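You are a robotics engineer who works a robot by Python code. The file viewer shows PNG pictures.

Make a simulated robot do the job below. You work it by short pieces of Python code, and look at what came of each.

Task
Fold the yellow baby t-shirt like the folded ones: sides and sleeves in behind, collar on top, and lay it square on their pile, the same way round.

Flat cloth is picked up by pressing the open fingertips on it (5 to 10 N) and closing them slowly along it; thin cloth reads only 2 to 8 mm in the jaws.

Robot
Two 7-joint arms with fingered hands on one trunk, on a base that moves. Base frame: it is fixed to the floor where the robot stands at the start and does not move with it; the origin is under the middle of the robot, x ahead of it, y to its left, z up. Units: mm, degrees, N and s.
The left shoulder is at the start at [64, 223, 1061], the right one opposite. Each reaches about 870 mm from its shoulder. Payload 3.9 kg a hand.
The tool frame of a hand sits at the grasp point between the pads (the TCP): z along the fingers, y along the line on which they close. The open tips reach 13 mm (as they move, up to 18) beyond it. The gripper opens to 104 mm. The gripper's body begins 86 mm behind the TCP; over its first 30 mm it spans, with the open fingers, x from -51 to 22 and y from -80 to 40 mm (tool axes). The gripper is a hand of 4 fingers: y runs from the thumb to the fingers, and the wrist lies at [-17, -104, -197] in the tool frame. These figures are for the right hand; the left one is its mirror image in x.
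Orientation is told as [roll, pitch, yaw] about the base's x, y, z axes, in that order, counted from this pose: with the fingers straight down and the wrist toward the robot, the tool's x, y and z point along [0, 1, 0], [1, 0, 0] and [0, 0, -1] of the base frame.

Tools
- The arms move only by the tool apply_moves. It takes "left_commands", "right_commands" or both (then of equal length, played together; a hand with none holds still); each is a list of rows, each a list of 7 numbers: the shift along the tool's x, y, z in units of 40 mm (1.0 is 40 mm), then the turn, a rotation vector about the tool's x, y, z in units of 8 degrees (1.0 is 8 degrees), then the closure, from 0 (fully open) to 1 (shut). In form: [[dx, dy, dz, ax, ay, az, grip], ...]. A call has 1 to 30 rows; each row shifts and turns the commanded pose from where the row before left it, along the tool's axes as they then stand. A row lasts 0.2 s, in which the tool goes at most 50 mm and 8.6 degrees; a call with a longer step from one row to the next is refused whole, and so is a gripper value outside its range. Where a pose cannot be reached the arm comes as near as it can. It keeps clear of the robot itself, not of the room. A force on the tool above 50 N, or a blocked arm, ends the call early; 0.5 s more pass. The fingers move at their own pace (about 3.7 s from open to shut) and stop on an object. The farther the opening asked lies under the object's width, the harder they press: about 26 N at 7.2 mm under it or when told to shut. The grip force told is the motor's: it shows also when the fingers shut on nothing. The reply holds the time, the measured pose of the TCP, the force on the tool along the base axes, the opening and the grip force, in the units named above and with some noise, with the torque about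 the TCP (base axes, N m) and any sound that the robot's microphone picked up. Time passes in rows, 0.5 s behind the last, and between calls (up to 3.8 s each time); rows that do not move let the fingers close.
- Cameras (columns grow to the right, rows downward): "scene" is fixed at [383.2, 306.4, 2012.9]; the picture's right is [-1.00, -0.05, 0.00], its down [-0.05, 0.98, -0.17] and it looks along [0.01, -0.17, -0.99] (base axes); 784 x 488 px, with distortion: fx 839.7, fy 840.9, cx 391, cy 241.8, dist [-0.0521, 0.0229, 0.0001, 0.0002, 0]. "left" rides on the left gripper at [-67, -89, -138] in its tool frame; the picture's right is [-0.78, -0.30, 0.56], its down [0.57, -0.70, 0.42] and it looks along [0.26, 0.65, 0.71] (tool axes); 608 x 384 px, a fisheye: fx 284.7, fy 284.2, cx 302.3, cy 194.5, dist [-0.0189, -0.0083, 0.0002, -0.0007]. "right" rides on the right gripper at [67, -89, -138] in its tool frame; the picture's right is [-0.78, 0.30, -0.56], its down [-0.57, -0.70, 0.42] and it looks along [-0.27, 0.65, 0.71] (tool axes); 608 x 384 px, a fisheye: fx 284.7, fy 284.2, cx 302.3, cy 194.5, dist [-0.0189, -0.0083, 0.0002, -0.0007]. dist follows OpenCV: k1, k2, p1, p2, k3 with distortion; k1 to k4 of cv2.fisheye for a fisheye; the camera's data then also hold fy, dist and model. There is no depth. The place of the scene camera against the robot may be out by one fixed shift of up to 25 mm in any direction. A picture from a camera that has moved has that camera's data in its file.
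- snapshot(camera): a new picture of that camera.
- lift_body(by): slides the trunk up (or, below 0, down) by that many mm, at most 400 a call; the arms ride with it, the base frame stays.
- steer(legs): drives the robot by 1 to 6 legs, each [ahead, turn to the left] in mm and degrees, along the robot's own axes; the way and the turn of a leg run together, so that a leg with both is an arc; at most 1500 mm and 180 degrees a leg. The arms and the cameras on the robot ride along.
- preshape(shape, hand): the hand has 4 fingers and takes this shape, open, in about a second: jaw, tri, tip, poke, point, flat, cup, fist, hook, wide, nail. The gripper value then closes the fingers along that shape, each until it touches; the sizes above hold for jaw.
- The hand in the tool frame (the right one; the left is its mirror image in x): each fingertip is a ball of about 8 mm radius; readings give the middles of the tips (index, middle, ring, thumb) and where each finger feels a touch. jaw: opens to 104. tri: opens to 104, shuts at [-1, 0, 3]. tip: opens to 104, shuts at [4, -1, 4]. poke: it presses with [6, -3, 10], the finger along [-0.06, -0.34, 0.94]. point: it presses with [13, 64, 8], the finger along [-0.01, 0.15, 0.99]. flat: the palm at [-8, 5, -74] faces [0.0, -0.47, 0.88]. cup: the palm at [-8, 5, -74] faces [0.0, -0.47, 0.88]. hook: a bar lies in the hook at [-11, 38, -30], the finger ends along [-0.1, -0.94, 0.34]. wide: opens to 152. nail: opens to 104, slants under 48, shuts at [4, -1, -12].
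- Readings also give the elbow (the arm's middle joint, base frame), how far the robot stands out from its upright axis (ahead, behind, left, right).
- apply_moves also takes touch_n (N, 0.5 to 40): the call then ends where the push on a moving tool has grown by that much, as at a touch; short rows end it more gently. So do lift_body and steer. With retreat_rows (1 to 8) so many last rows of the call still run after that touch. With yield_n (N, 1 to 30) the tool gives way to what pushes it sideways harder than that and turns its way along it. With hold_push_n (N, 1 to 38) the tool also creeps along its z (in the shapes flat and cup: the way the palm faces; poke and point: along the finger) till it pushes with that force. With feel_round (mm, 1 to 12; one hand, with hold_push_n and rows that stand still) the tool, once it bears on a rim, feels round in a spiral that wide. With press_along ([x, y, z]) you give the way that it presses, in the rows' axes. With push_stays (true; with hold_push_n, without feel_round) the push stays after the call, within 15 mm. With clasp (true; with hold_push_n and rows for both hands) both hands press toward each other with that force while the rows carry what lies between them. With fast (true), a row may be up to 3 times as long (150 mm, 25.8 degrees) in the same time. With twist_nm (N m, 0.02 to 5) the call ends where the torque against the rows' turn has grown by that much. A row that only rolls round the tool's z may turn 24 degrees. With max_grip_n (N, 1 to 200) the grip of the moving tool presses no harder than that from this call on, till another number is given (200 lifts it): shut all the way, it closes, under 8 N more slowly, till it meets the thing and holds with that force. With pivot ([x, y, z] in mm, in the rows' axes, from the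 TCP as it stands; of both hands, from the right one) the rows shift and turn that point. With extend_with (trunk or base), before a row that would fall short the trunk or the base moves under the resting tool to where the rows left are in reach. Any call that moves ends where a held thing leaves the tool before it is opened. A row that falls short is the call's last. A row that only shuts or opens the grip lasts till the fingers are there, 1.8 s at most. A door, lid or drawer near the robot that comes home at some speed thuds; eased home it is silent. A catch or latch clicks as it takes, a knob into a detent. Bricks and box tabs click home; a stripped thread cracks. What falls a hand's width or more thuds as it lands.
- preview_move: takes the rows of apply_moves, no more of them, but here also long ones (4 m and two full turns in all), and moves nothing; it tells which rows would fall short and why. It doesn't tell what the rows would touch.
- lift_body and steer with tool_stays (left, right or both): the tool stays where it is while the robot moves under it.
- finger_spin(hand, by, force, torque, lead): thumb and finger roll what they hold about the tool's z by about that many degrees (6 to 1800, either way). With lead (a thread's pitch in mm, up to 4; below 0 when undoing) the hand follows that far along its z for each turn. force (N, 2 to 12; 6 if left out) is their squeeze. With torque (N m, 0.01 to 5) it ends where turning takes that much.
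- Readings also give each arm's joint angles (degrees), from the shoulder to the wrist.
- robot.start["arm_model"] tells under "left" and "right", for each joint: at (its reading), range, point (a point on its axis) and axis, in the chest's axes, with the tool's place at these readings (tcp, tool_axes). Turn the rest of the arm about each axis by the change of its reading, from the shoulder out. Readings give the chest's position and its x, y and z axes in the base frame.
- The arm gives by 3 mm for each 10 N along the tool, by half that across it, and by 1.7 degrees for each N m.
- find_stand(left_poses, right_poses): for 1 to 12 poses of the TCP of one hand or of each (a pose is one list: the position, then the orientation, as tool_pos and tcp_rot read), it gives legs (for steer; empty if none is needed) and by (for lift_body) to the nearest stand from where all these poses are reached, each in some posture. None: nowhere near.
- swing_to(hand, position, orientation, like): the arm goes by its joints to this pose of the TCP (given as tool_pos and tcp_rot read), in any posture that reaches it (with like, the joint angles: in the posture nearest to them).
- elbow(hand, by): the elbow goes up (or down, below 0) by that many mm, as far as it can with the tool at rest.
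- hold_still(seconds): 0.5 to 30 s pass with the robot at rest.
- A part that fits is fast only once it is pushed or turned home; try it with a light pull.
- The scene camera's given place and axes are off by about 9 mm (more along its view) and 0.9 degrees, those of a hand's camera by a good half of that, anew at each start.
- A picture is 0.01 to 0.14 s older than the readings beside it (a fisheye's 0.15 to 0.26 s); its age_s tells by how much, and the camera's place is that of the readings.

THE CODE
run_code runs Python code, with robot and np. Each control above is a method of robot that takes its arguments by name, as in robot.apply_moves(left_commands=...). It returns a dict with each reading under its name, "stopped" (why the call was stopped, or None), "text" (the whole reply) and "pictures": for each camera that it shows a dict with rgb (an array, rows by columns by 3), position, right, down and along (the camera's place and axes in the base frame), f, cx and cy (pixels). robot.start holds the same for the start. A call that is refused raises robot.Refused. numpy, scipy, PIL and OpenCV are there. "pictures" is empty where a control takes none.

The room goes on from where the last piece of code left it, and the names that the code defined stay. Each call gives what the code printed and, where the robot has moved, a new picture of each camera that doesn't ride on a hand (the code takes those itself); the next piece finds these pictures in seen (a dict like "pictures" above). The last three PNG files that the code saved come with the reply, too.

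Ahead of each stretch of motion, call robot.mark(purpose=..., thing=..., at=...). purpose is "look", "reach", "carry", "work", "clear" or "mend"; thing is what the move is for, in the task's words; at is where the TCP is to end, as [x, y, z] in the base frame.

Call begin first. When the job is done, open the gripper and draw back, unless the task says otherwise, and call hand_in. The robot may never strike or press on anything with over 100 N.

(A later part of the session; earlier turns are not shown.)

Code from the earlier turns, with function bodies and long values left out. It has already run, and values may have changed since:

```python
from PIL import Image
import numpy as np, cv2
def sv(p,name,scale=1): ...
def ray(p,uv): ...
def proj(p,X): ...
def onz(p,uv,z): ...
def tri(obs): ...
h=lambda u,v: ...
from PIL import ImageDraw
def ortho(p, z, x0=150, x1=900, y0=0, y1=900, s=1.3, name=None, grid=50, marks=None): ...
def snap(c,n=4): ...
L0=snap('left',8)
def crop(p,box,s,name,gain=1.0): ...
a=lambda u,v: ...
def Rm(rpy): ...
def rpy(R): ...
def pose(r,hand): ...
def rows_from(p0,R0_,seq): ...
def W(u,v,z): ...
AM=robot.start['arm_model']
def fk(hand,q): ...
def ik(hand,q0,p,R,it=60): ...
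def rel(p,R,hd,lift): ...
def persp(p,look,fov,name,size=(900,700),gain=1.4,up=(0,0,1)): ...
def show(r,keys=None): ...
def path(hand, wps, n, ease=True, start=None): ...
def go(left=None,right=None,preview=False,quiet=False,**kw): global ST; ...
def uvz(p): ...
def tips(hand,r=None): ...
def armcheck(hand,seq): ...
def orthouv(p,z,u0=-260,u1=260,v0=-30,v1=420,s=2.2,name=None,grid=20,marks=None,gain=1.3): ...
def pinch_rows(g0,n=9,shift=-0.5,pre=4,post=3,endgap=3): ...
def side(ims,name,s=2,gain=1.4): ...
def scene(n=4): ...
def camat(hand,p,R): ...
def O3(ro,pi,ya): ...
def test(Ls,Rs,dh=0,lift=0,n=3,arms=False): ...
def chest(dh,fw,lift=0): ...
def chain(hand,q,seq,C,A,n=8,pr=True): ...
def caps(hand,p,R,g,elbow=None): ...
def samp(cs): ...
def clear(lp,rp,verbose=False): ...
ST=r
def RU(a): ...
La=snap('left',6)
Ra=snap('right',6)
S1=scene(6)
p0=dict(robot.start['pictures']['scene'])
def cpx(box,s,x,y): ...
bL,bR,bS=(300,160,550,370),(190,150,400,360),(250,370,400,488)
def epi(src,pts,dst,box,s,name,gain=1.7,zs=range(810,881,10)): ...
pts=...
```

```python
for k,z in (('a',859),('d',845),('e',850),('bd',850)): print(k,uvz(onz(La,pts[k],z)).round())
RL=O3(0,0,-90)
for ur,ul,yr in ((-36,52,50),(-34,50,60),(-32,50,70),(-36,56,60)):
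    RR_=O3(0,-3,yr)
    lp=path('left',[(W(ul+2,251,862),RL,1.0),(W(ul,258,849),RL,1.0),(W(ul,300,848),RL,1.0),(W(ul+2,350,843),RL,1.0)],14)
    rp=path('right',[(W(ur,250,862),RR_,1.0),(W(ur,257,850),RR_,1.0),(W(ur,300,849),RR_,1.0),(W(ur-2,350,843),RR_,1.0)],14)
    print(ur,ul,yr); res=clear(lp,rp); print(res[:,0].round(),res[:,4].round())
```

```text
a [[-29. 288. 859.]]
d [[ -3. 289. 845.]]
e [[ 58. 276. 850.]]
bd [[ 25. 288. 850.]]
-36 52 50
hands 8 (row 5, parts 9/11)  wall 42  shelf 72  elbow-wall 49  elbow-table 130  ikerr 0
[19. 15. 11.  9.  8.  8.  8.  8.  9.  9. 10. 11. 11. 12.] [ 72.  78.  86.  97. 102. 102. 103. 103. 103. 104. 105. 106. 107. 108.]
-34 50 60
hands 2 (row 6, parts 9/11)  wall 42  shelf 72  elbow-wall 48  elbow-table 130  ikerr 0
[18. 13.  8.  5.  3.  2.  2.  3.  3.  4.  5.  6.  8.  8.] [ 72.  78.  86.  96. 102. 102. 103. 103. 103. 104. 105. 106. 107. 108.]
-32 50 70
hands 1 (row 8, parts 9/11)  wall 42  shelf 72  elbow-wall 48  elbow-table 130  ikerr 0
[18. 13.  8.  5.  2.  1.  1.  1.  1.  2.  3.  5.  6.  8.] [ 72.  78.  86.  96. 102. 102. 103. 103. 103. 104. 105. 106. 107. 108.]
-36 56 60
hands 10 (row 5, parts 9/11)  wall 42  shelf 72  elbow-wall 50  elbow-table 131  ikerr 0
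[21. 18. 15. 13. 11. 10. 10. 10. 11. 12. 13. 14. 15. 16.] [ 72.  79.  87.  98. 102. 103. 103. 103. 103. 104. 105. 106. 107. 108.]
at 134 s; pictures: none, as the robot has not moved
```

```python
RL=O3(0,0,-90); RR_=O3(0,-3,50)
lp=path('left',[(W(60,251,863),RL,1.0),(W(58,258,849),RL,1.0),(W(58,280,848),RL,1.0),(W(58,303,848),RL,1.0)],9)
rp=path('right',[(W(-38,250,863),RR_,1.0),(W(-36,257,850),RR_,1.0),(W(-36,279,849),RR_,1.0),(W(-36,302,849),RR_,1.0)],9)
clear(lp,rp)
robot.mark(purpose='work',thing='collar of the yellow t-shirt (smooth it out)',at=list(W(58,350,843)))
r=go(lp,rp)
La=snap('left',4); Ra=snap('right',4); S1=scene(3)
crop(La,(250,120,550,384),4,'La.png',1.7); crop(Ra,(150,140,420,384),4,'Ra.png',1.9); crop(S1,(250,370,400,488),6,'S1.png',1.5)
```

```text
hands 13 (row 4, parts 9/11)  wall 74  shelf 73  elbow-wall 58  elbow-table 131  ikerr 0
time: 136.7
left_tool_pos: [524.7, 424.7, 848.6]
left_tcp_rot: [-0.3, 0.3, -79.6]
left_ft_force: [0.3, -0.1, 0.1]
left_wrist_torque: [0.03, 0.05, -0.02]
left_finger_gap: 0.0
left_grasp_force: 23.4
left_shape: jaw
left_fingertips: [[-7.0, 5.5, 3.2], [11.2, 4.0, 2.7], [29.5, 0.4, -0.2], [1.4, -2.0, 0.5]]
left_joint angles: [32.6, 44.4, -22.8, 94.8, 89.2, -92.9, -66.1]
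left_elbow: [174.9, 499.1, 1002.1]
right_tool_pos: [433.5, 406.8, 849.0]
right_tcp_rot: [-0.2, -2.8, 60.4]
right_ft_force: [0.0, -0.2, 0.0]
right_wrist_torque: [0.02, 0.01, 0.0]
right_finger_gap: 0.0
right_grasp_force: 26.2
right_shape: jaw
right_fingertips: [[6.2, 5.0, 3.3], [-10.9, 4.3, 2.9], [-28.4, 0.4, 0.2], [-0.5, -0.7, 1.1]]
right_joint angles: [78.5, 18.1, -93.3, 103.5, 32.2, -61.7, 83.1]
right_elbow: [531.0, -14.0, 1110.9]
left joints allow a turn about the tool's z of: [130.0, -70.0]
right joints allow a turn about the tool's z of: [50.0, -50.0]
robot x, y, heading: [105.9, 36.0, 23.0]
stands out: [630.0, 240.0, 480.0, 300.0]
chest position: [104.5, 35.8, 1159.4]
at 138 s; pictures: scene, La.png, Ra.png, S1.png
```

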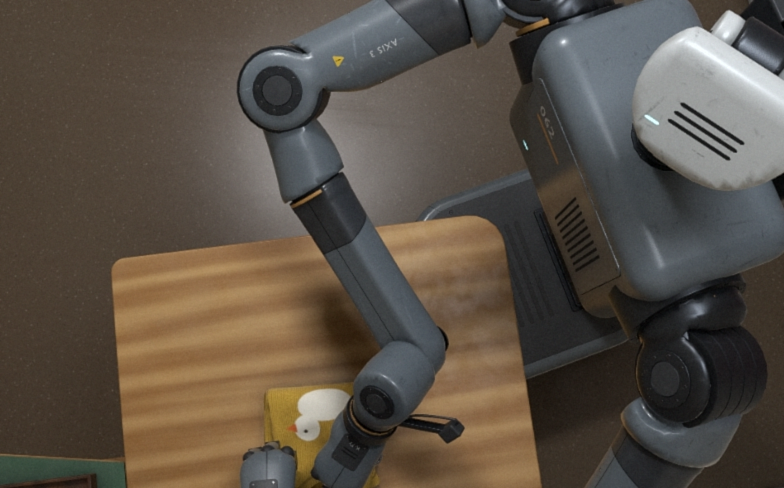

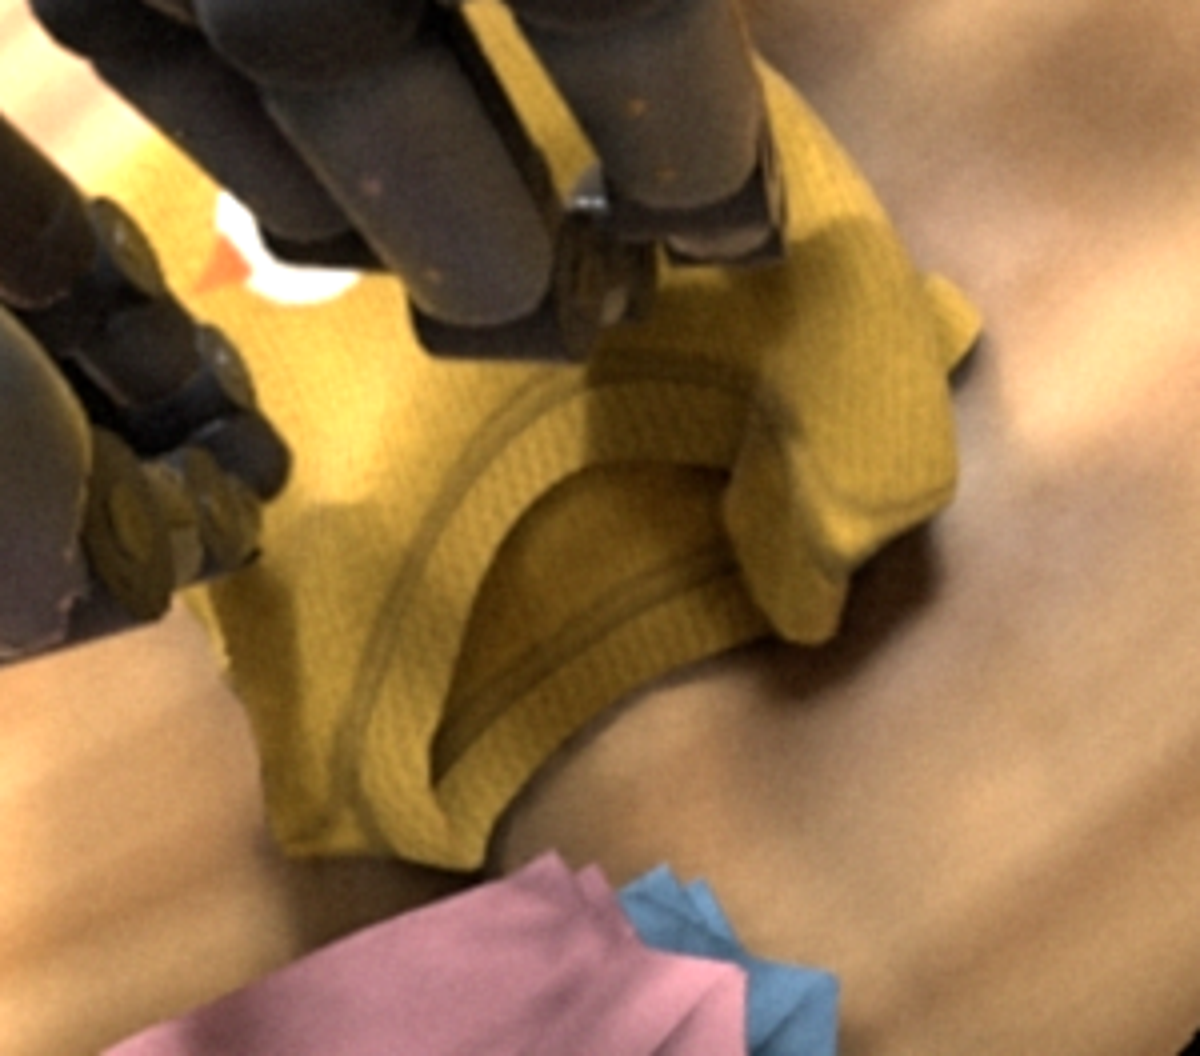

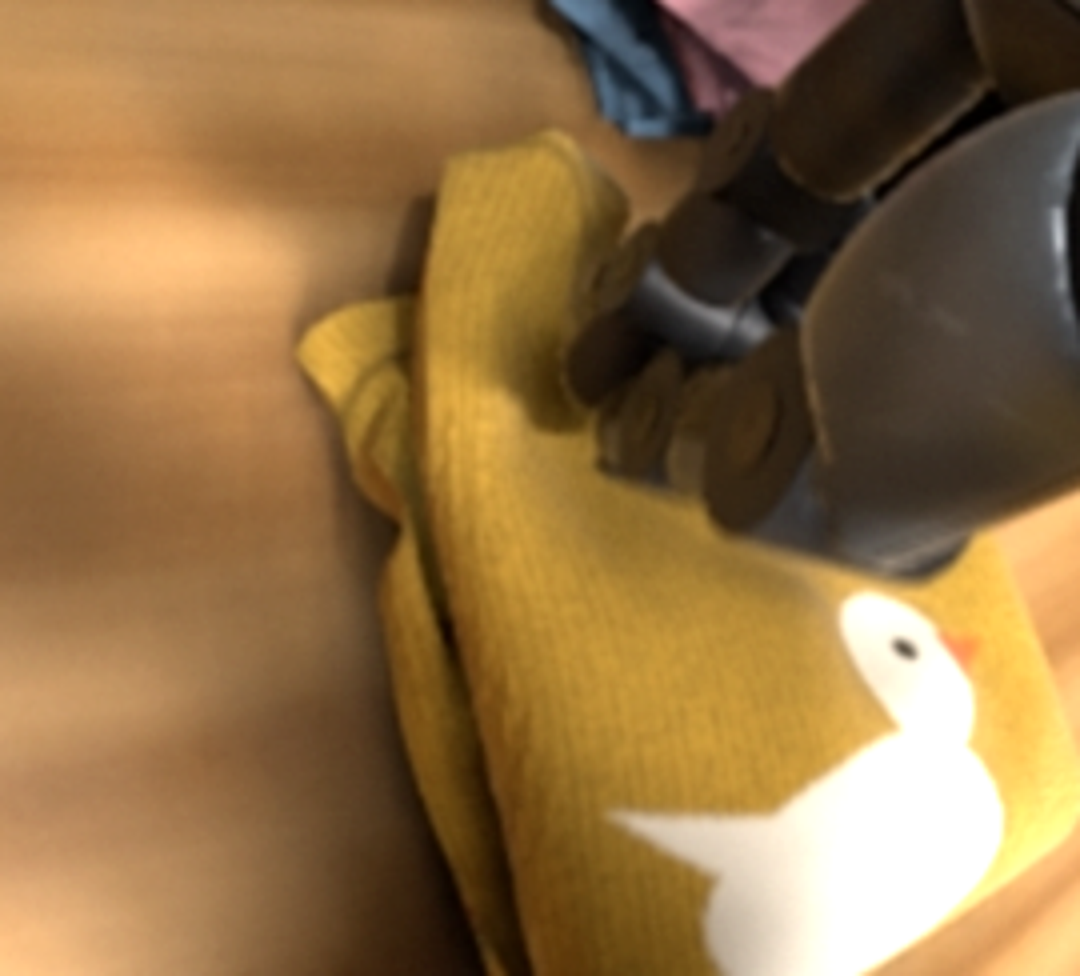

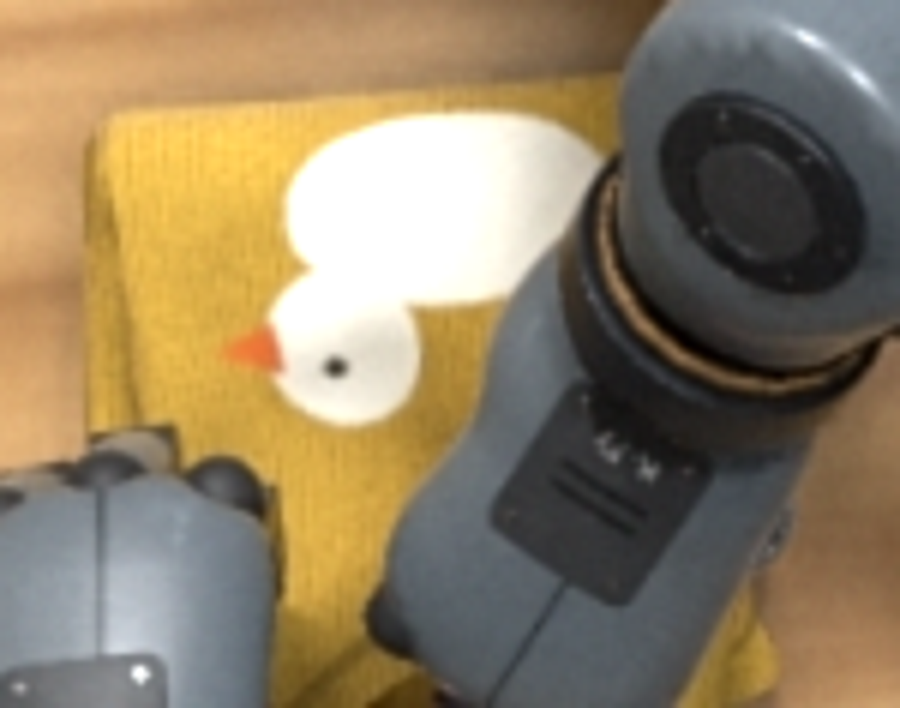

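```python
La=snap('left',6); Ra=snap('right',6); S1=scene(6)
sv(La,'La.png',2); sv(Ra,'Ra.png',2)
orthouv(La,835,-100,160,200,480,4.2,'o2.png',gain=1.7)
bL=(250,120,550,384); bR=(150,140,420,384)
for nm,a,b in (('near shoulder corner',(950,490),(447,160)),('near neck pt',(835,555),(555,135)),('hem corner',(982,325),(298,352)),('beak',(195,290),(978,638))):
    X,e=tri([(La,cpx(bL,4,*a)),(Ra,cpx(bR,4,*b))]); print(nm,uvz(X).round(),e)
for nm,a in (('far shoulder corner',(285,852)),('far tip',(480,865)),('near tip',(805,642)),('back band mid',(620,705)),('front neck',(560,475)),('pink corner',(553,850)),('blue corner',(665,865))):
    print(nm,[uvz(onz(La,cpx(bL,4,*a),z))[0].round().tolist() for z in (810,825,840)])
```

```text
near shoulder corner [-40. 359. 833.] [1.9, 1.9]
near neck pt [-21. 359. 842.] [2.4, 2.4]
hem corner [-65. 334. 808.] [1.1, 1.1]
beak [ 49. 249. 836.] [2.7, 2.7]
far shoulder corner [[82.0, 346.0, 810.0], [74.0, 350.0, 825.0], [66.0, 354.0, 840.0]]
far tip [[50.0, 364.0, 810.0], [45.0, 366.0, 825.0], [40.0, 368.0, 840.0]]
near tip [[-11.0, 359.0, 810.0], [-11.0, 361.0, 825.0], [-11.0, 364.0, 840.0]]
back band mid [[19.0, 351.0, 810.0], [16.0, 355.0, 825.0], [14.0, 358.0, 840.0]]
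front neck [[9.0, 311.0, 810.0], [8.0, 318.0, 825.0], [6.0, 325.0, 840.0]]
pink corner [[38.0, 367.0, 810.0], [34.0, 369.0, 825.0], [30.0, 371.0, 840.0]]
blue corner [[23.0, 378.0, 810.0], [21.0, 379.0, 825.0], [18.0, 380.0, 840.0]]
at 138 s; pictures: La.png, Ra.png, o2.png
```

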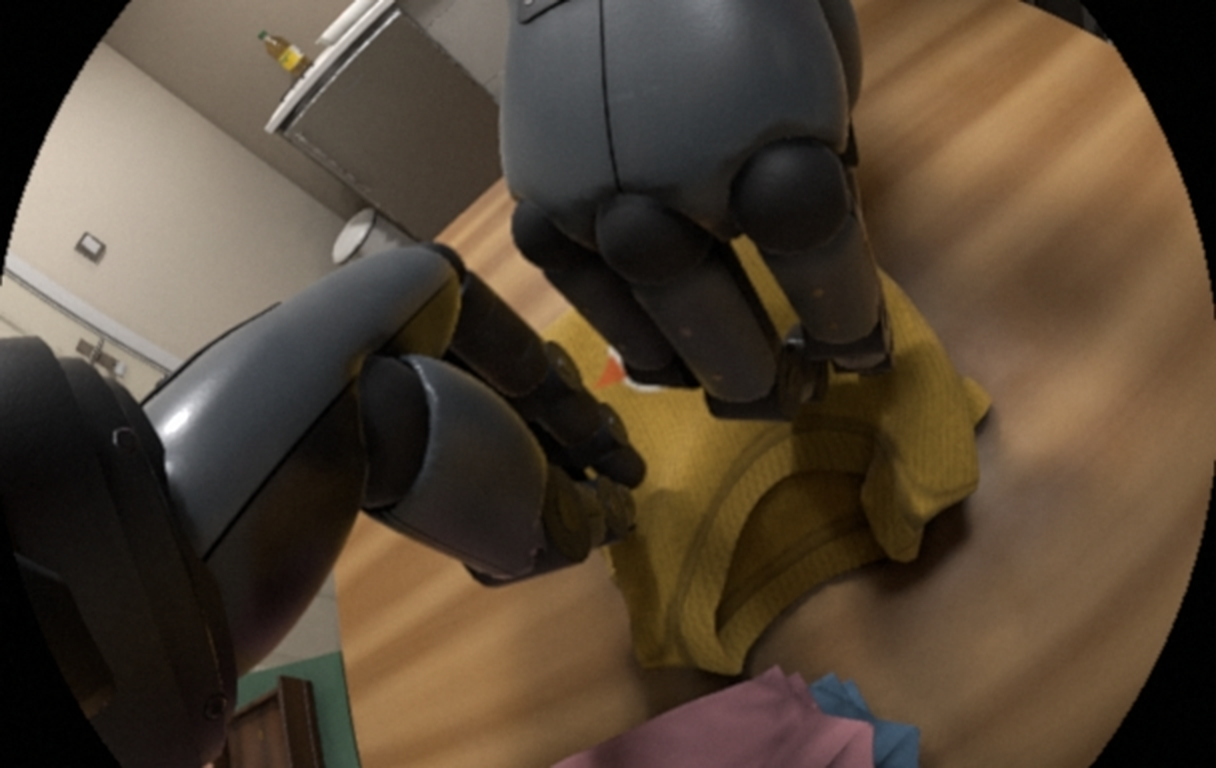

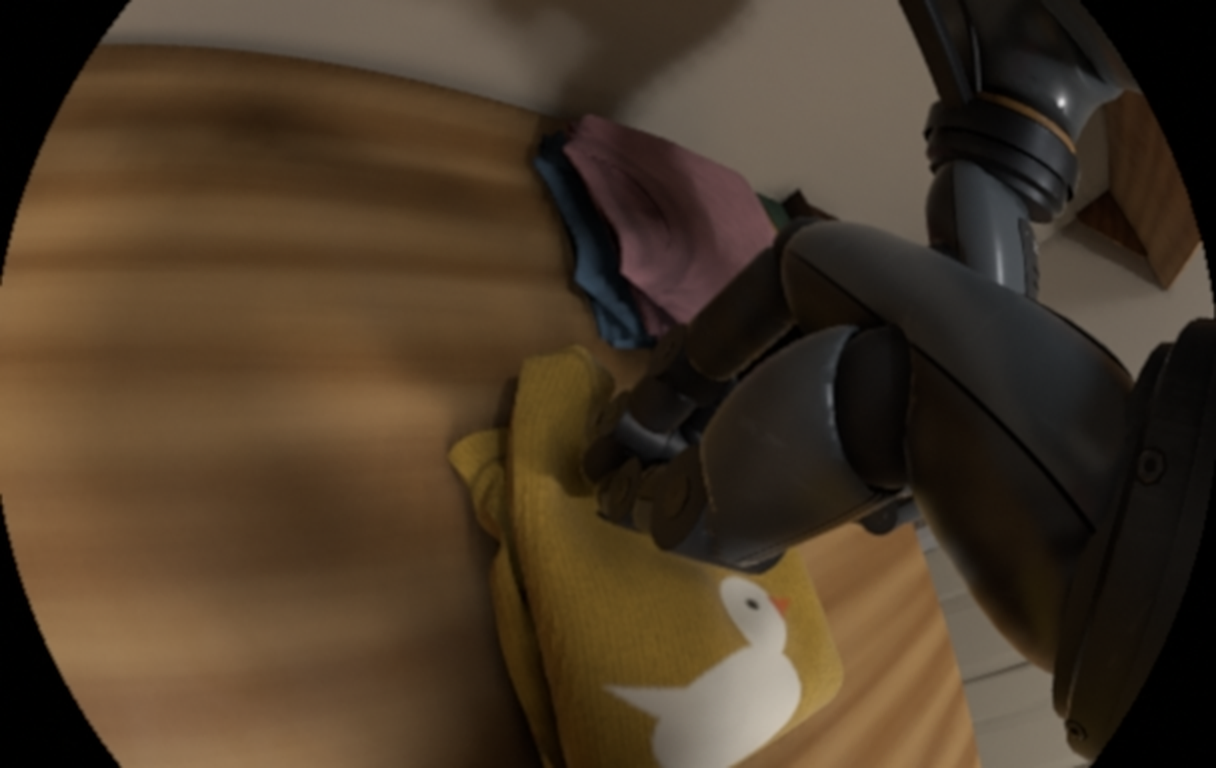

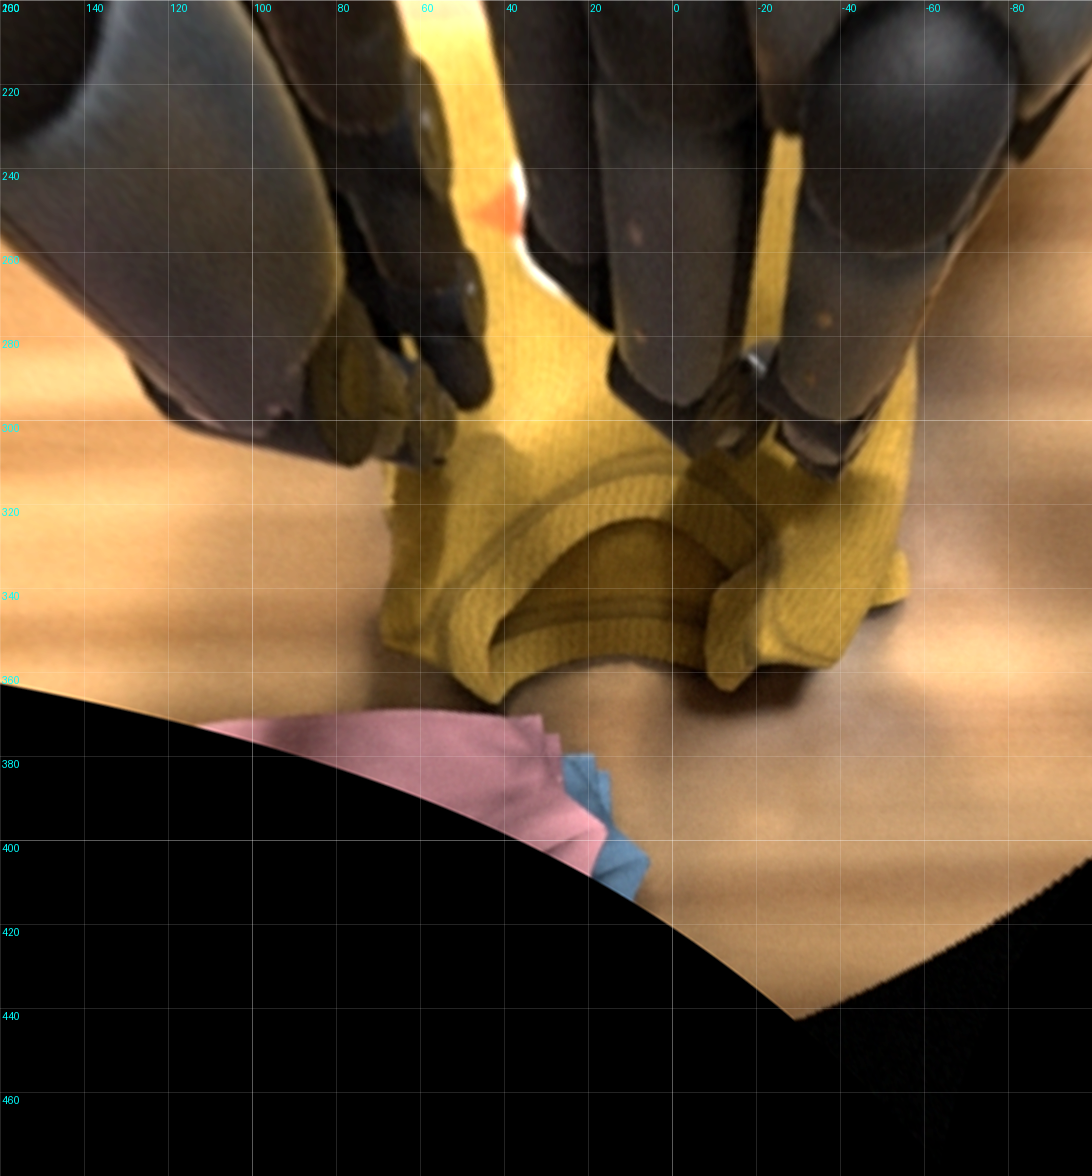

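```python
print(AM['left']['range'],AM['right']['range'])
def evalp(pl,Rl,gl,pr,Rr_,gr,q=None):
    C=np.array(ST['chest position']); A=np.array(ST['chest axes']).T
    ql,qr=q or (ST['left_joint angles'],ST['right_joint angles'])
    ql,el,ptl=ik('left',ql,A.T@(pl-C),A.T@Rl,150); qr,er,ptr=ik('right',qr,A.T@(pr-C),A.T@Rr_,150)
    Pl,rl,il=samp(caps('left',pl,Rl,gl,C+A@ptl[3])); Pr,rr,ir=samp(caps('right',pr,Rr_,gr,C+A@ptr[3]))
    D=np.linalg.norm(Pl[:,None]-Pr[None],axis=2)-rl[:,None]-rr[None]; i,j=np.unravel_index(D.argmin(),D.shape)
    P=uvz(np.vstack([Pl,Pr])); rad=np.r_[rl,rr]; I=np.r_[il,100+ir]
    w=(558-P[:,1]-rad); dv=np.maximum(325-P[:,1],0); dz=np.maximum(1214-P[:,2],0); s=(np.hypot(dv,dz)-rad)
    return 'hh %.0f(%d/%d) wall %.0f(%d) shelf %.0f(%d) elbL %s err %.0f/%.0f qL %s qR %s'%(D.min(),il[i],ir[j],w.min(),I[w.argmin()],s.min(),I[s.argmin()],uvz(C+A@ptl[3]).round(),el,er,ql.round(),qr.round())
print('pick')
for yl in (-90,-82):
  for yr in (0,10,20):
    for pr_ in (-5,-12):
        print(yl,yr,pr_,evalp(W(64,310,820),O3(0,-3,yl),0.62,W(-54,320,818),O3(0,pr_,yr),0.68)[:50])
print('place')
for yl in (5,12):
  for yr in (85,95,105):
    for pr_ in (-10,-25):
        print(yl,yr,pr_,evalp(W(82,501,868),O3(0,-10,yl),1,W(53,384,868),O3(0,pr_,yr),1))
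print('hang')
for pl_ in (-20,-30,-40):
  for yr in (80,90,100):
    for ro,pr_ in ((0,-25),(0,-35),(15,-30),(-15,-30)):
        print(pl_,yr,ro,pr_,evalp(W(192,503,975),O3(0,pl_,12),1,W(192,388,1003),O3(ro,pr_,yr),1))
```

```text
20 -12 hh 39(16/14) wall 70(13) shelf 137(13) elbL [-287.
place
5 85 -10 hh 44(14/9) wall 3(13) shelf 107(13) elbL [-393.  447.  966.] err 0/0 qL [  6.  47.  -3. 107.  42. -58.  10.] qR [  95.   10. -102.   73.   89.  -16.   17.]
5 85 -25 hh 54(14/9) wall 3(13) shelf 107(13) elbL [-393.  447.  966.] err 0/0 qL [  6.  47.  -3. 107.  42. -58.  10.] qR [ 79.  16. -97.  74.  27.  -3.  60.]
5 95 -10 hh 44(14/9) wall 3(13) shelf 107(13) elbL [-393.  447.  966.] err 0/0 qL [  6.  47.  -3. 107.  42. -58.  10.] qR [ 88.   8. -88.  65. 106. -29. -19.]
5 95 -25 hh 57(14/9) wall 3(13) shelf 107(13) elbL [-393.  447.  966.] err 0/0 qL [  6.  47.  -3. 107.  42. -58.  10.] qR [  89.   13. -110.   68.   41.   14.   55.]
5 105 -10 hh 44(14/9) wall 3(13) shelf 107(13) elbL [-393.  447.  966.] err 0/0 qL [  6.  47.  -3. 107.  42. -58.  10.] qR [ 84.   3. -78.  54. 113. -42. -41.]
5 105 -25 hh 56(1/5) wall 3(13) shelf 107(13) elbL [-393.  447.  966.] err 0/0 qL [  6.  47.  -3. 107.  42. -58.  10.] qR [  96.    6. -125.   57.   48.   33.   57.]
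12 85 -10 hh 32(14/9) wall 3(5) shelf 107(13) elbL [-391.  437.  956.] err 0/0 qL [  6.  45.  -4. 108.  33. -61.  19.] qR [  95.   10. -102.   73.   89.  -16.   17.]
12 85 -25 hh 40(14/9) wall 3(5) shelf 107(13) elbL [-391.  437.  956.] err 0/0 qL [  6.  45.  -4. 108.  33. -61.  19.] qR [ 79.  16. -97.  74.  27.  -3.  60.]
12 95 -10 hh 31(14/9) wall 3(5) shelf 107(13) elbL [-391.  437.  956.] err 0/0 qL [  6.  45.  -4. 108.  33. -61.  19.] qR [ 88.   8. -88.  65. 106. -29. -19.]
12 95 -25 hh 43(14/9) wall 3(5) shelf 107(13) elbL [-391.  437.  956.] err 0/0 qL [  6.  45.  -4. 108.  33. -61.  19.] qR [  89.   13. -110.   68.   41.   14.   55.]
12 105 -10 hh 31(14/9) wall 3(5) shelf 107(13) elbL [-391.  437.  956.] err 0/0 qL [  6.  45.  -4. 108.  33. -61.  19.] qR [ 84.   3. -78.  54. 113. -42. -41.]
12 105 -25 hh 45(14/9) wall 3(5) shelf 107(13) elbL [-391.  437.  956.] err 0/0 qL [  6.  45.  -4. 108.  33. -61.  19.] qR [  96.    6. -125.   57.   48.   33.   57.]
hang
-20 80 0 -25 hh 50(9/1) wall 2(5) shelf 29(13) elbL [-293.  440.  988.] err 0/0 qL [ 27.  43.  -8.  95.  31. -59.  20.] qR [ 90.  11. -73.  51. 109. -28. -23.]
-20 80 0 -35 hh 57(9/1) wall 2(5) shelf 29(13) elbL [-293.  440.  988.] err 0/0 qL [ 27.  43.  -8.  95.  31. -59.  20.] qR [  96.   15. -108.   56.   50.   16.   60.]
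-20 80 15 -30 hh 56(9/1) wall 2(5) shelf 29(13) elbL [-293.  440.  988.] err 0/55 qL [ 27.  43.  -8.  95.  31. -59.  20.] qR [  98.   -2. -145.   25.   69.   49.   91.]
-20 80 -15 -30 hh 50(14/9) wall 2(5) shelf 29(13) elbL [-293.  440.  988.] err 0/0 qL [ 27.  43.  -8.  95.  31. -59.  20.] qR [ 89.  18. -93.  65.  33.  -9.  54.]
-20 90 0 -25 hh 51(9/1) wall 2(5) shelf 29(13) elbL [-293.  440.  988.] err 0/1 qL [ 27.  43.  -8.  95.  31. -59.  20.] qR [ 89.  -6. -30.  21.  91. -52. -54.]
-20 90 0 -35 hh 58(9/1) wall 2(5) shelf 29(13) elbL [-293.  440.  988.] err 0/0 qL [ 27.  43.  -8.  95.  31. -59.  20.] qR [  98.    5. -129.   36.   56.   40.   71.]
-20 90 15 -30 hh 56(9/1) wall 2(5) shelf 29(13) elbL [-293.  440.  988.] err 0/114 qL [ 27.  43.  -8.  95.  31. -59.  20.] qR [  99.   -2. -145.   24.   77.   60.   89.]
-20 90 -15 -30 hh 53(9/1) wall 2(5) shelf 29(13) elbL [-293.  440.  988.] err 0/0 qL [ 27.  43.  -8.  95.  31. -59.  20.] qR [  98.   16. -108.   60.   49.   10.   50.]
-20 100 0 -25 hh 52(9/3) wall 2(5) shelf 29(13) elbL [-293.  440.  988.] err 0/24 qL [ 27.  43.  -8.  95.  31. -59.  20.] qR [ 91.  -8. -23.  15.  93. -59. -66.]
-20 100 0 -35 hh 59(9/3) wall 2(5) shelf 29(13) elbL [-293.  440.  988.] err 0/60 qL [ 27.  43.  -8.  95.  31. -59.  20.] qR [  93.   -6. -145.   14.   74.   59.   78.]
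-20 100 15 -30 hh 53(1/5) wall 2(5) shelf 29(13) elbL [-293.  440.  988.] err 0/54 qL [ 27.  43.  -8.  95.  31. -59.  20.] qR [ 87.  -7. -13.  17.  91. -67. -63.]
-20 100 -15 -30 hh 56(9/3) wall 2(5) shelf 29(13) elbL [-293.  440.  988.] err 0/0 qL [ 27.  43.  -8.  95.  31. -59.  20.] qR [ 102.    9. -126.   46.   54.   32.   57.]
-30 80 0 -25 hh 48(9/1) wall 3(5) shelf 64(13) elbL [-308.  410.  951.] err 0/0 qL [ 21.  35.  -2.  98.  23. -50.  16.] qR [ 90.  11. -73.  51. 109. -28. -23.]
-30 80 0 -35 hh 55(9/1) wall 3(5) shelf 64(13) elbL [-308.  410.  951.] err 0/0 qL [ 21.  35.  -2.  98.  23. -50.  16.] qR [  96.   15. -108.   56.   50.   16.   60.]
-30 80 15 -30 hh 55(9/1) wall 3(5) shelf 64(13) elbL [-308.  410.  951.] err 0/55 qL [ 21.  35.  -2.  98.  23. -50.  16.] qR [  98.   -2. -145.   25.   69.   49.   91.]
-30 80 -15 -30 hh 48(9/1) wall 3(5) shelf 64(13) elbL [-308.  410.  951.] err 0/0 qL [ 21.  35.  -2.  98.  23. -50.  16.] qR [ 89.  18. -93.  65.  33.  -9.  54.]
-30 90 0 -25 hh 49(9/1) wall 3(5) shelf 64(13) elbL [-308.  410.  951.] err 0/1 qL [ 21.  35.  -2.  98.  23. -50.  16.] qR [ 89.  -6. -30.  21.  91. -52. -54.]
-30 90 0 -35 hh 56(9/1) wall 3(5) shelf 64(13) elbL [-308.  410.  951.] err 0/0 qL [ 21.  35.  -2.  98.  23. -50.  16.] qR [  98.    5. -129.   36.   56.   40.   71.]
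-30 90 15 -30 hh 55(9/1) wall 3(5) shelf 64(13) elbL [-308.  410.  951.] err 0/114 qL [ 21.  35.  -2.  98.  23. -50.  16.] qR [  99.   -2. -145.   24.   77.   60.   89.]
-30 90 -15 -30 hh 50(9/1) wall 3(5) shelf 64(13) elbL [-308.  410.  951.] err 0/0 qL [ 21.  35.  -2.  98.  23. -50.  16.] qR [  98.   16. -108.   60.   49.   10.   50.]
-30 100 0 -25 hh 51(9/1) wall 3(5) shelf 64(13) elbL [-308.  410.  951.] err 0/24 qL [ 21.  35.  -2.  98.  23. -50.  16.] qR [ 91.  -8. -23.  15.  93. -59. -66.]
-30 100 0 -35 hh 58(9/1) wall 3(5) shelf 64(13) elbL [-308.  410.  951.] err 0/60 qL [ 21.  35.  -2.  98.  23. -50.  16.] qR [  93.   -6. -145.   14.   74.   59.   78.]
-30 100 15 -30 hh 53(1/5) wall 3(5) shelf 64(13) elbL [-308.  410.  951.] err 0/54 qL [ 21.  35.  -2.  98.  23. -50.  16.] qR [ 87.  -7. -13.  17.  91. -67. -63.]
-30 100 -15 -30 hh 54(9/1) wall 3(5) shelf 64(13) elbL [-308.  410.  951.] err 0/0 qL [ 21.  35.  -2.  98.  23. -50.  16.] qR [ 102.    9. -126.   46.   54.   32.   57.]
-40 80 0 -25 hh 48(9/1) wall 5(5) shelf 80(112) elbL [-313.  364.  918.] err 0/0 qL [ 18.  24.   5. 100.  18. -41.   6.] qR [ 90.  11. -73.  51. 109. -28. -23.]
-40 80 0 -35 hh 55(9/1) wall 5(5) shelf 102(13) elbL [-313.  364.  918.] err 0/0 qL [ 18.  24.   5. 100.  18. -41.   6.] qR [  96.   15. -108.   56.   50.   16.   60.]
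-40 80 15 -30 hh 56(9/1) wall 5(5) shelf 101(112) elbL [-313.  364.  918.] err 0/55 qL [ 18.  24.   5. 100.  18. -41.   6.] qR [  98.   -2. -145.   25.   69.   49.   91.]
-40 80 -15 -30 hh 47(9/1) wall 5(5) shelf 91(112) elbL [-313.  364.  918.] err 0/0 qL [ 18.  24.   5. 100.  18. -41.   6.] qR [ 89.  18. -93.  65.  33.  -9.  54.]
-40 90 0 -25 hh 49(9/1) wall 5(5) shelf 79(112) elbL [-313.  364.  918.] err 0/1 qL [ 18.  24.   5. 100.  18. -41.   6.] qR [ 89.  -6. -30.  21.  91. -52. -54.]
-40 90 0 -35 hh 56(9/1) wall 5(5) shelf 102(13) elbL [-313.  364.  918.] err 0/0 qL [ 18.  24.   5. 100.  18. -41.   6.] qR [  98.    5. -129.   36.   56.   40.   71.]
-40 90 15 -30 hh 55(9/1) wall 5(5) shelf 98(112) elbL [-313.  364.  918.] err 0/114 qL [ 18.  24.   5. 100.  18. -41.   6.] qR [  99.   -2. -145.   24.   77.   60.   89.]
-40 90 -15 -30 hh 49(9/1) wall 5(5) shelf 93(112) elbL [-313.  364.  918.] err 0/0 qL [ 18.  24.   5. 100.  18. -41.   6.] qR [  98.   16. -108.   60.   49.   10.   50.]
-40 100 0 -25 hh 50(9/1) wall 5(5) shelf 77(112) elbL [-313.  364.  918.] err 0/24 qL [ 18.  24.   5. 100.  18. -41.   6.] qR [ 91.  -8. -23.  15.  93. -59. -66.]
-40 100 0 -35 hh 57(9/1) wall 5(5) shelf 102(13) elbL [-313.  364.  918.] err 0/60 qL [ 18.  24.   5. 100.  18. -41.   6.] qR [  93.   -6. -145.   14.   74.   59.   78.]
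-40 100 15 -30 hh 54(1/5) wall 5(5) shelf 93(113) elbL [-313.  364.  918.] err 0/54 qL [ 18.  24.   5. 100.  18. -41.   6.] qR [ 87.  -7. -13.  17.  91. -67. -63.]
-40 100 -15 -30 hh 52(9/1) wall 5(5) shelf 94(112) elbL [-313.  364.  918.] err 0/0 qL [ 18.  24.   5. 100.  18. -41.   6.] qR [ 102.    9. -126.   46.   54.   32.   57.]
at 138 s; pictures: none, as the robot has not moved
```

```python
for q in ((110,43),(300,60),(450,93),(555,118)): print(uvz(onz(Ra,h(*q),801)).round())
print('pick')
for ul in (54,58):
 for yl in (-90,-82):
  for yr in (0,10,20):
    for pr_ in (-5,-12):
        print(ul,yl,yr,pr_,evalp(W(ul,310,820),O3(0,-3,yl),0.62,W(-54,320,818),O3(0,pr_,yr),0.68)[:14],end=' | ')
  print()
orthouv(Ra,845,-60,240,330,580,4,'o2.png',gain=2.0)
orthouv(L0,845,-60,240,330,580,4,'o1.png',gain=1.6)
print(uvz(L0['position']),uvz(Ra['position']))
```

```text
[[-247.  575.  801.]]
[[-123.  573.  801.]]
[[-24. 571. 801.]]
[[ 58. 578. 801.]]
pick
54 -90 0 -5 hh -5(16/14) w | 54 -90 0 -12 hh 5(16/14) wa | 54 -90 10 -5 hh 10(16/14) w | 54 -90 10 -12 hh 21(16/14) w | 54 -90 20 -5 hh 29(16/14) w | 54 -90 20 -12 hh 31(1/5) wal | 
54 -82 0 -5 hh -6(16/14) w | 54 -82 0 -12 hh 4(16/14) wa | 54 -82 10 -5 hh 10(16/14) w | 54 -82 10 -12 hh 21(16/14) w | 54 -82 20 -5 hh 29(16/14) w | 54 -82 20 -12 hh 36(1/5) wal | 
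58 -90 0 -5 hh -6(16/14) w | 58 -90 0 -12 hh 5(16/14) wa | 58 -90 10 -5 hh 9(16/14) wa | 58 -90 10 -12 hh 20(16/14) w | 58 -90 20 -5 hh 28(16/14) w | 58 -90 20 -12 hh 35(1/5) wal | 
58 -82 0 -5 hh -6(16/14) w | 58 -82 0 -12 hh 4(16/14) wa | 58 -82 10 -5 hh 10(16/14) w | 58 -82 10 -12 hh 20(16/14) w | 58 -82 20 -5 hh 29(16/14) w | 58 -82 20 -12 hh 40(1/5) wal | 
[-191.   345.3 1119.7] [-148.1  271.7  981.7]
at 138 s; pictures: o2.png, o1.png
```

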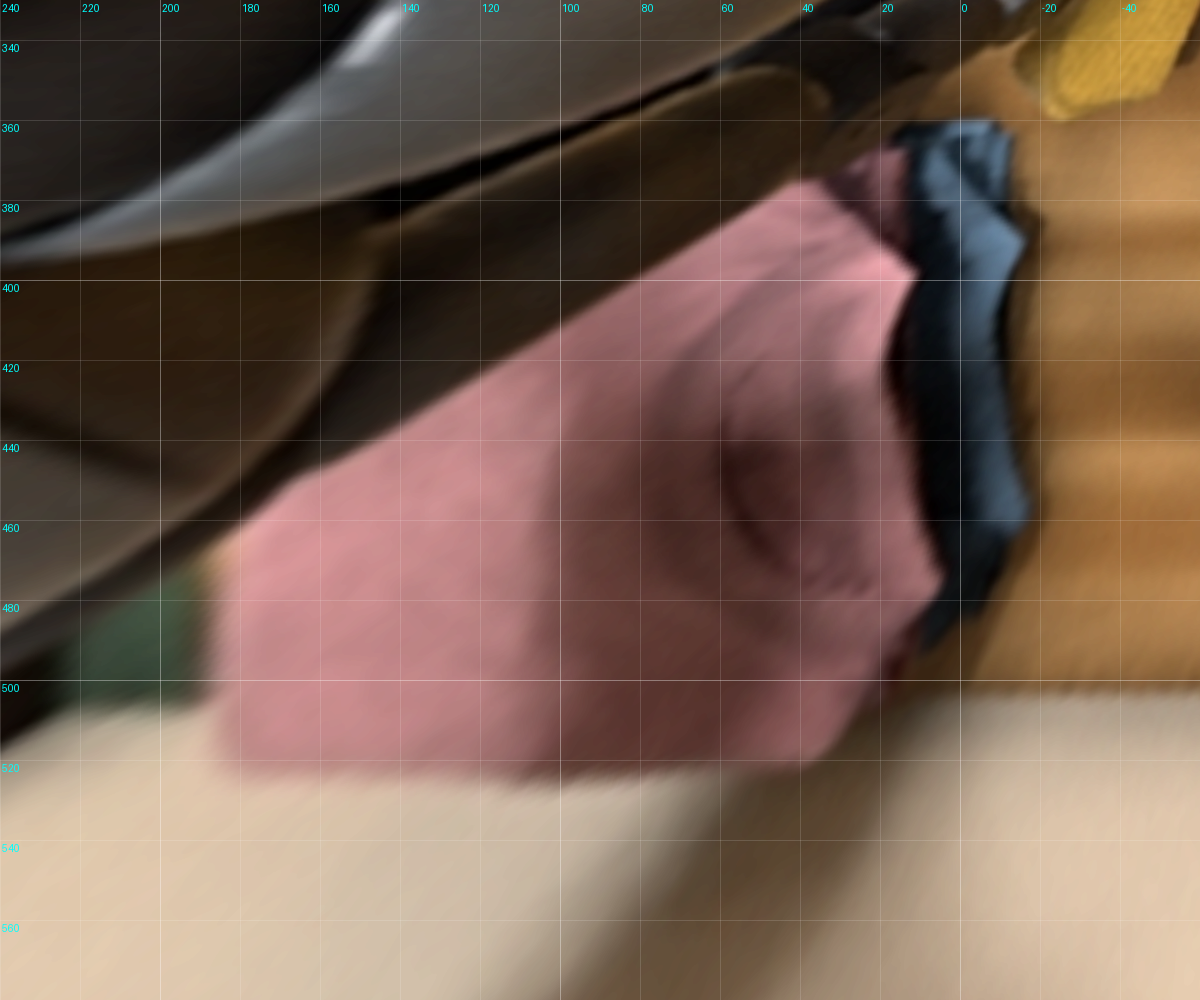

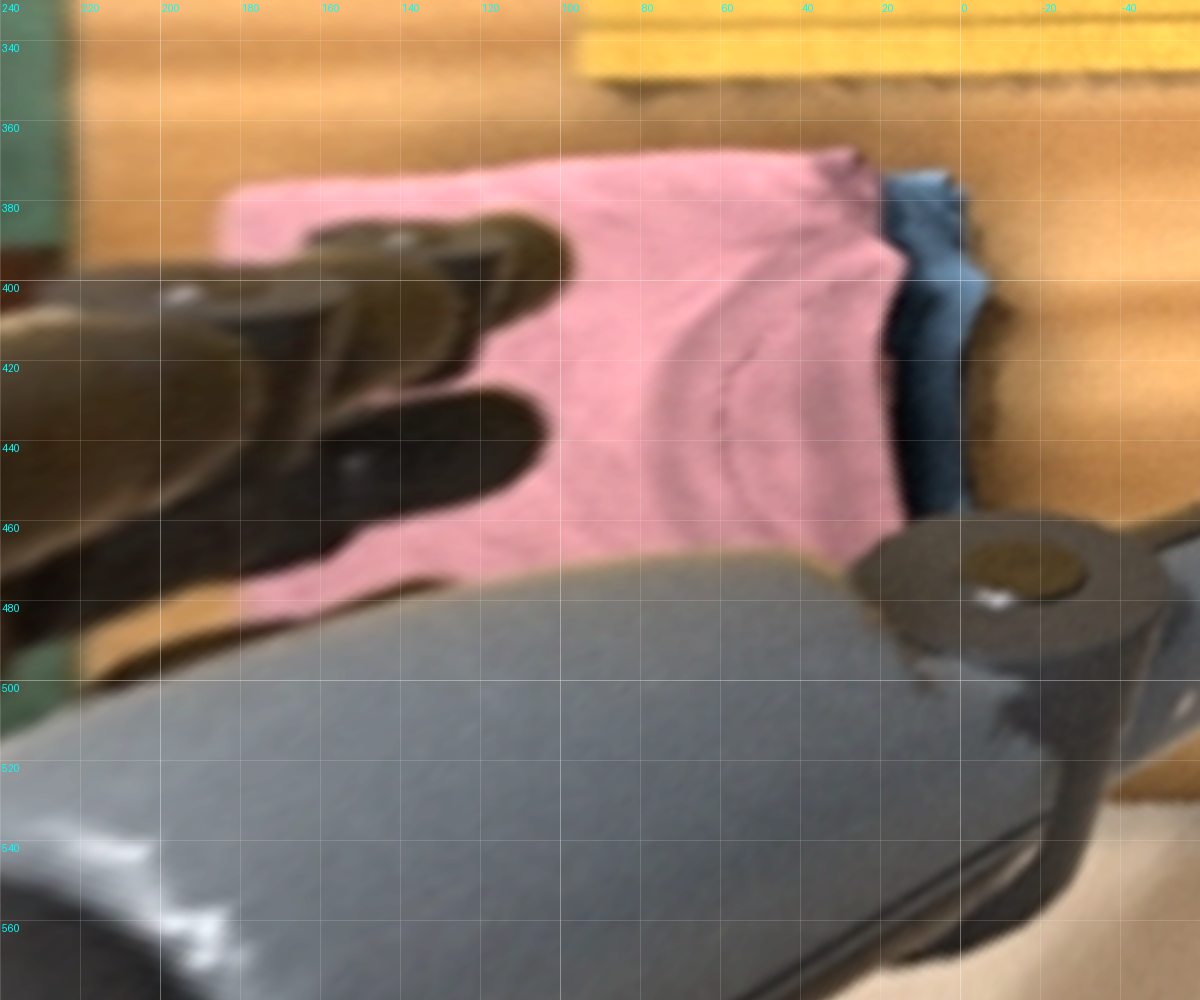

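```python
RLp=O3(0,-3,-86); RRp=O3(0,-10,13)
lp=path('left',[(W(57,305,861),O3(0,-1,-89),0.88),(W(56,309,858),RLp,0.625)],9)
rp=path('right',[(W(-40,308,866),O3(0,-6,38),0.88),(W(-46,320,861),RRp,0.655)],9)
res=clear(lp,rp); print(res[:,0].round())
print(evalp(W(56,309,820),RLp,0.625,W(-46,320,818),RRp,0.655))
assert res[:,0].min()>8
robot.mark(purpose='reach',thing='folded yellow t-shirt (corners of the collar end)',at=list(W(56,309,820)))
r=go(lp,rp)
La=snap('left',4); Ra=snap('right',4)
def ov(p,box,s,name,gain,pts3):
    a=np.clip(p['rgb']*gain,0,255).astype(np.uint8)
    im=Image.fromarray(a).crop(box); im=im.resize((int(im.width*s),int(im.height*s)),Image.BICUBIC); d=ImageDraw.Draw(im)
    for X,col in pts3:
        q=proj(p,X)[0]; x,y=(q[0]-box[0]+.5)*s,(q[1]-box[1]+.5)*s; d.ellipse([x-5,y-5,x+5,y+5],outline=col,width=2)
    im.save(name)
P3=[]
for hd in ('left','right'):
    T=tips(hd); print(hd,uvz(T).round())
    for t in T:
        P3+=[(np.r_[t[:2],833],'red'),(np.r_[t[:2],806],'blue')]
ov(La,(230,110,560,384),3.6,'La.png',1.7,P3); ov(Ra,(120,110,440,384),3.6,'Ra.png',1.9,P3)
```

```text
hands 15 (row 8, parts 16/14)  wall 70  shelf 92  elbow-wall 54  elbow-table 137  ikerr 0
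[15. 18. 20. 22. 24. 24. 25. 21. 15.]
hh 22(16/14) wall 71(13) shelf 137(13) elbL [-287.  438.  989.] err 0/0 qL [ 29.  44. -22.  93.  89. -89. -68.] qR [ 72.  -2. -95.  88.  24. -91. 114.]
time: 139.7
left_tool_pos: [522.2, 429.6, 858.0]
left_tcp_rot: [-0.1, -3.1, -75.4]
left_ft_force: [0.2, -0.1, 0.0]
left_wrist_torque: [0.02, 0.03, -0.02]
left_finger_gap: 38.2
left_grasp_force: 0.0
left_shape: jaw
left_fingertips: [[-9.3, 27.8, 4.2], [10.9, 27.1, 4.2], [31.3, 27.1, 0.0], [-0.4, -28.1, 3.3]]
left_joint angles: [30.3, 45.3, -19.3, 95.8, 91.4, -91.5, -64.1]
left_elbow: [163.0, 501.0, 999.1]
right_tool_pos: [419.6, 422.3, 861.0]
right_tcp_rot: [0.3, -10.1, 23.4]
right_ft_force: [0.1, 0.1, 0.0]
right_wrist_torque: [-0.01, 0.01, 0.0]
right_finger_gap: 34.2
right_grasp_force: 0.0
right_shape: jaw
right_fingertips: [[8.6, 24.8, 4.6], [-11.1, 25.2, 3.6], [-32.4, 25.4, 0.2], [-0.1, -25.7, 3.4]]
right_joint angles: [76.2, 0.3, -91.2, 92.7, 27.2, -94.7, 112.7]
right_elbow: [478.2, 52.0, 1079.9]
left joints allow a turn about the tool's z of: [130.0, -40.0]
right joints allow a turn about the tool's z of: [10.0, -90.0]
robot x, y, heading: [105.9, 36.0, 23.0]
stands out: [620.0, 240.0, 480.0, 300.0]
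chest position: [104.4, 35.9, 1159.2]
left [[ 49. 280. 855.]
 [ 69. 282. 855.]
 [ 89. 284. 859.]
 [ 53. 336. 853.]]
right [[-24. 334. 861.]
 [-19. 315. 862.]
 [-15. 294. 865.]
 [-70. 314. 853.]]
at 140 s; pictures: scene, La.png, Ra.png
```

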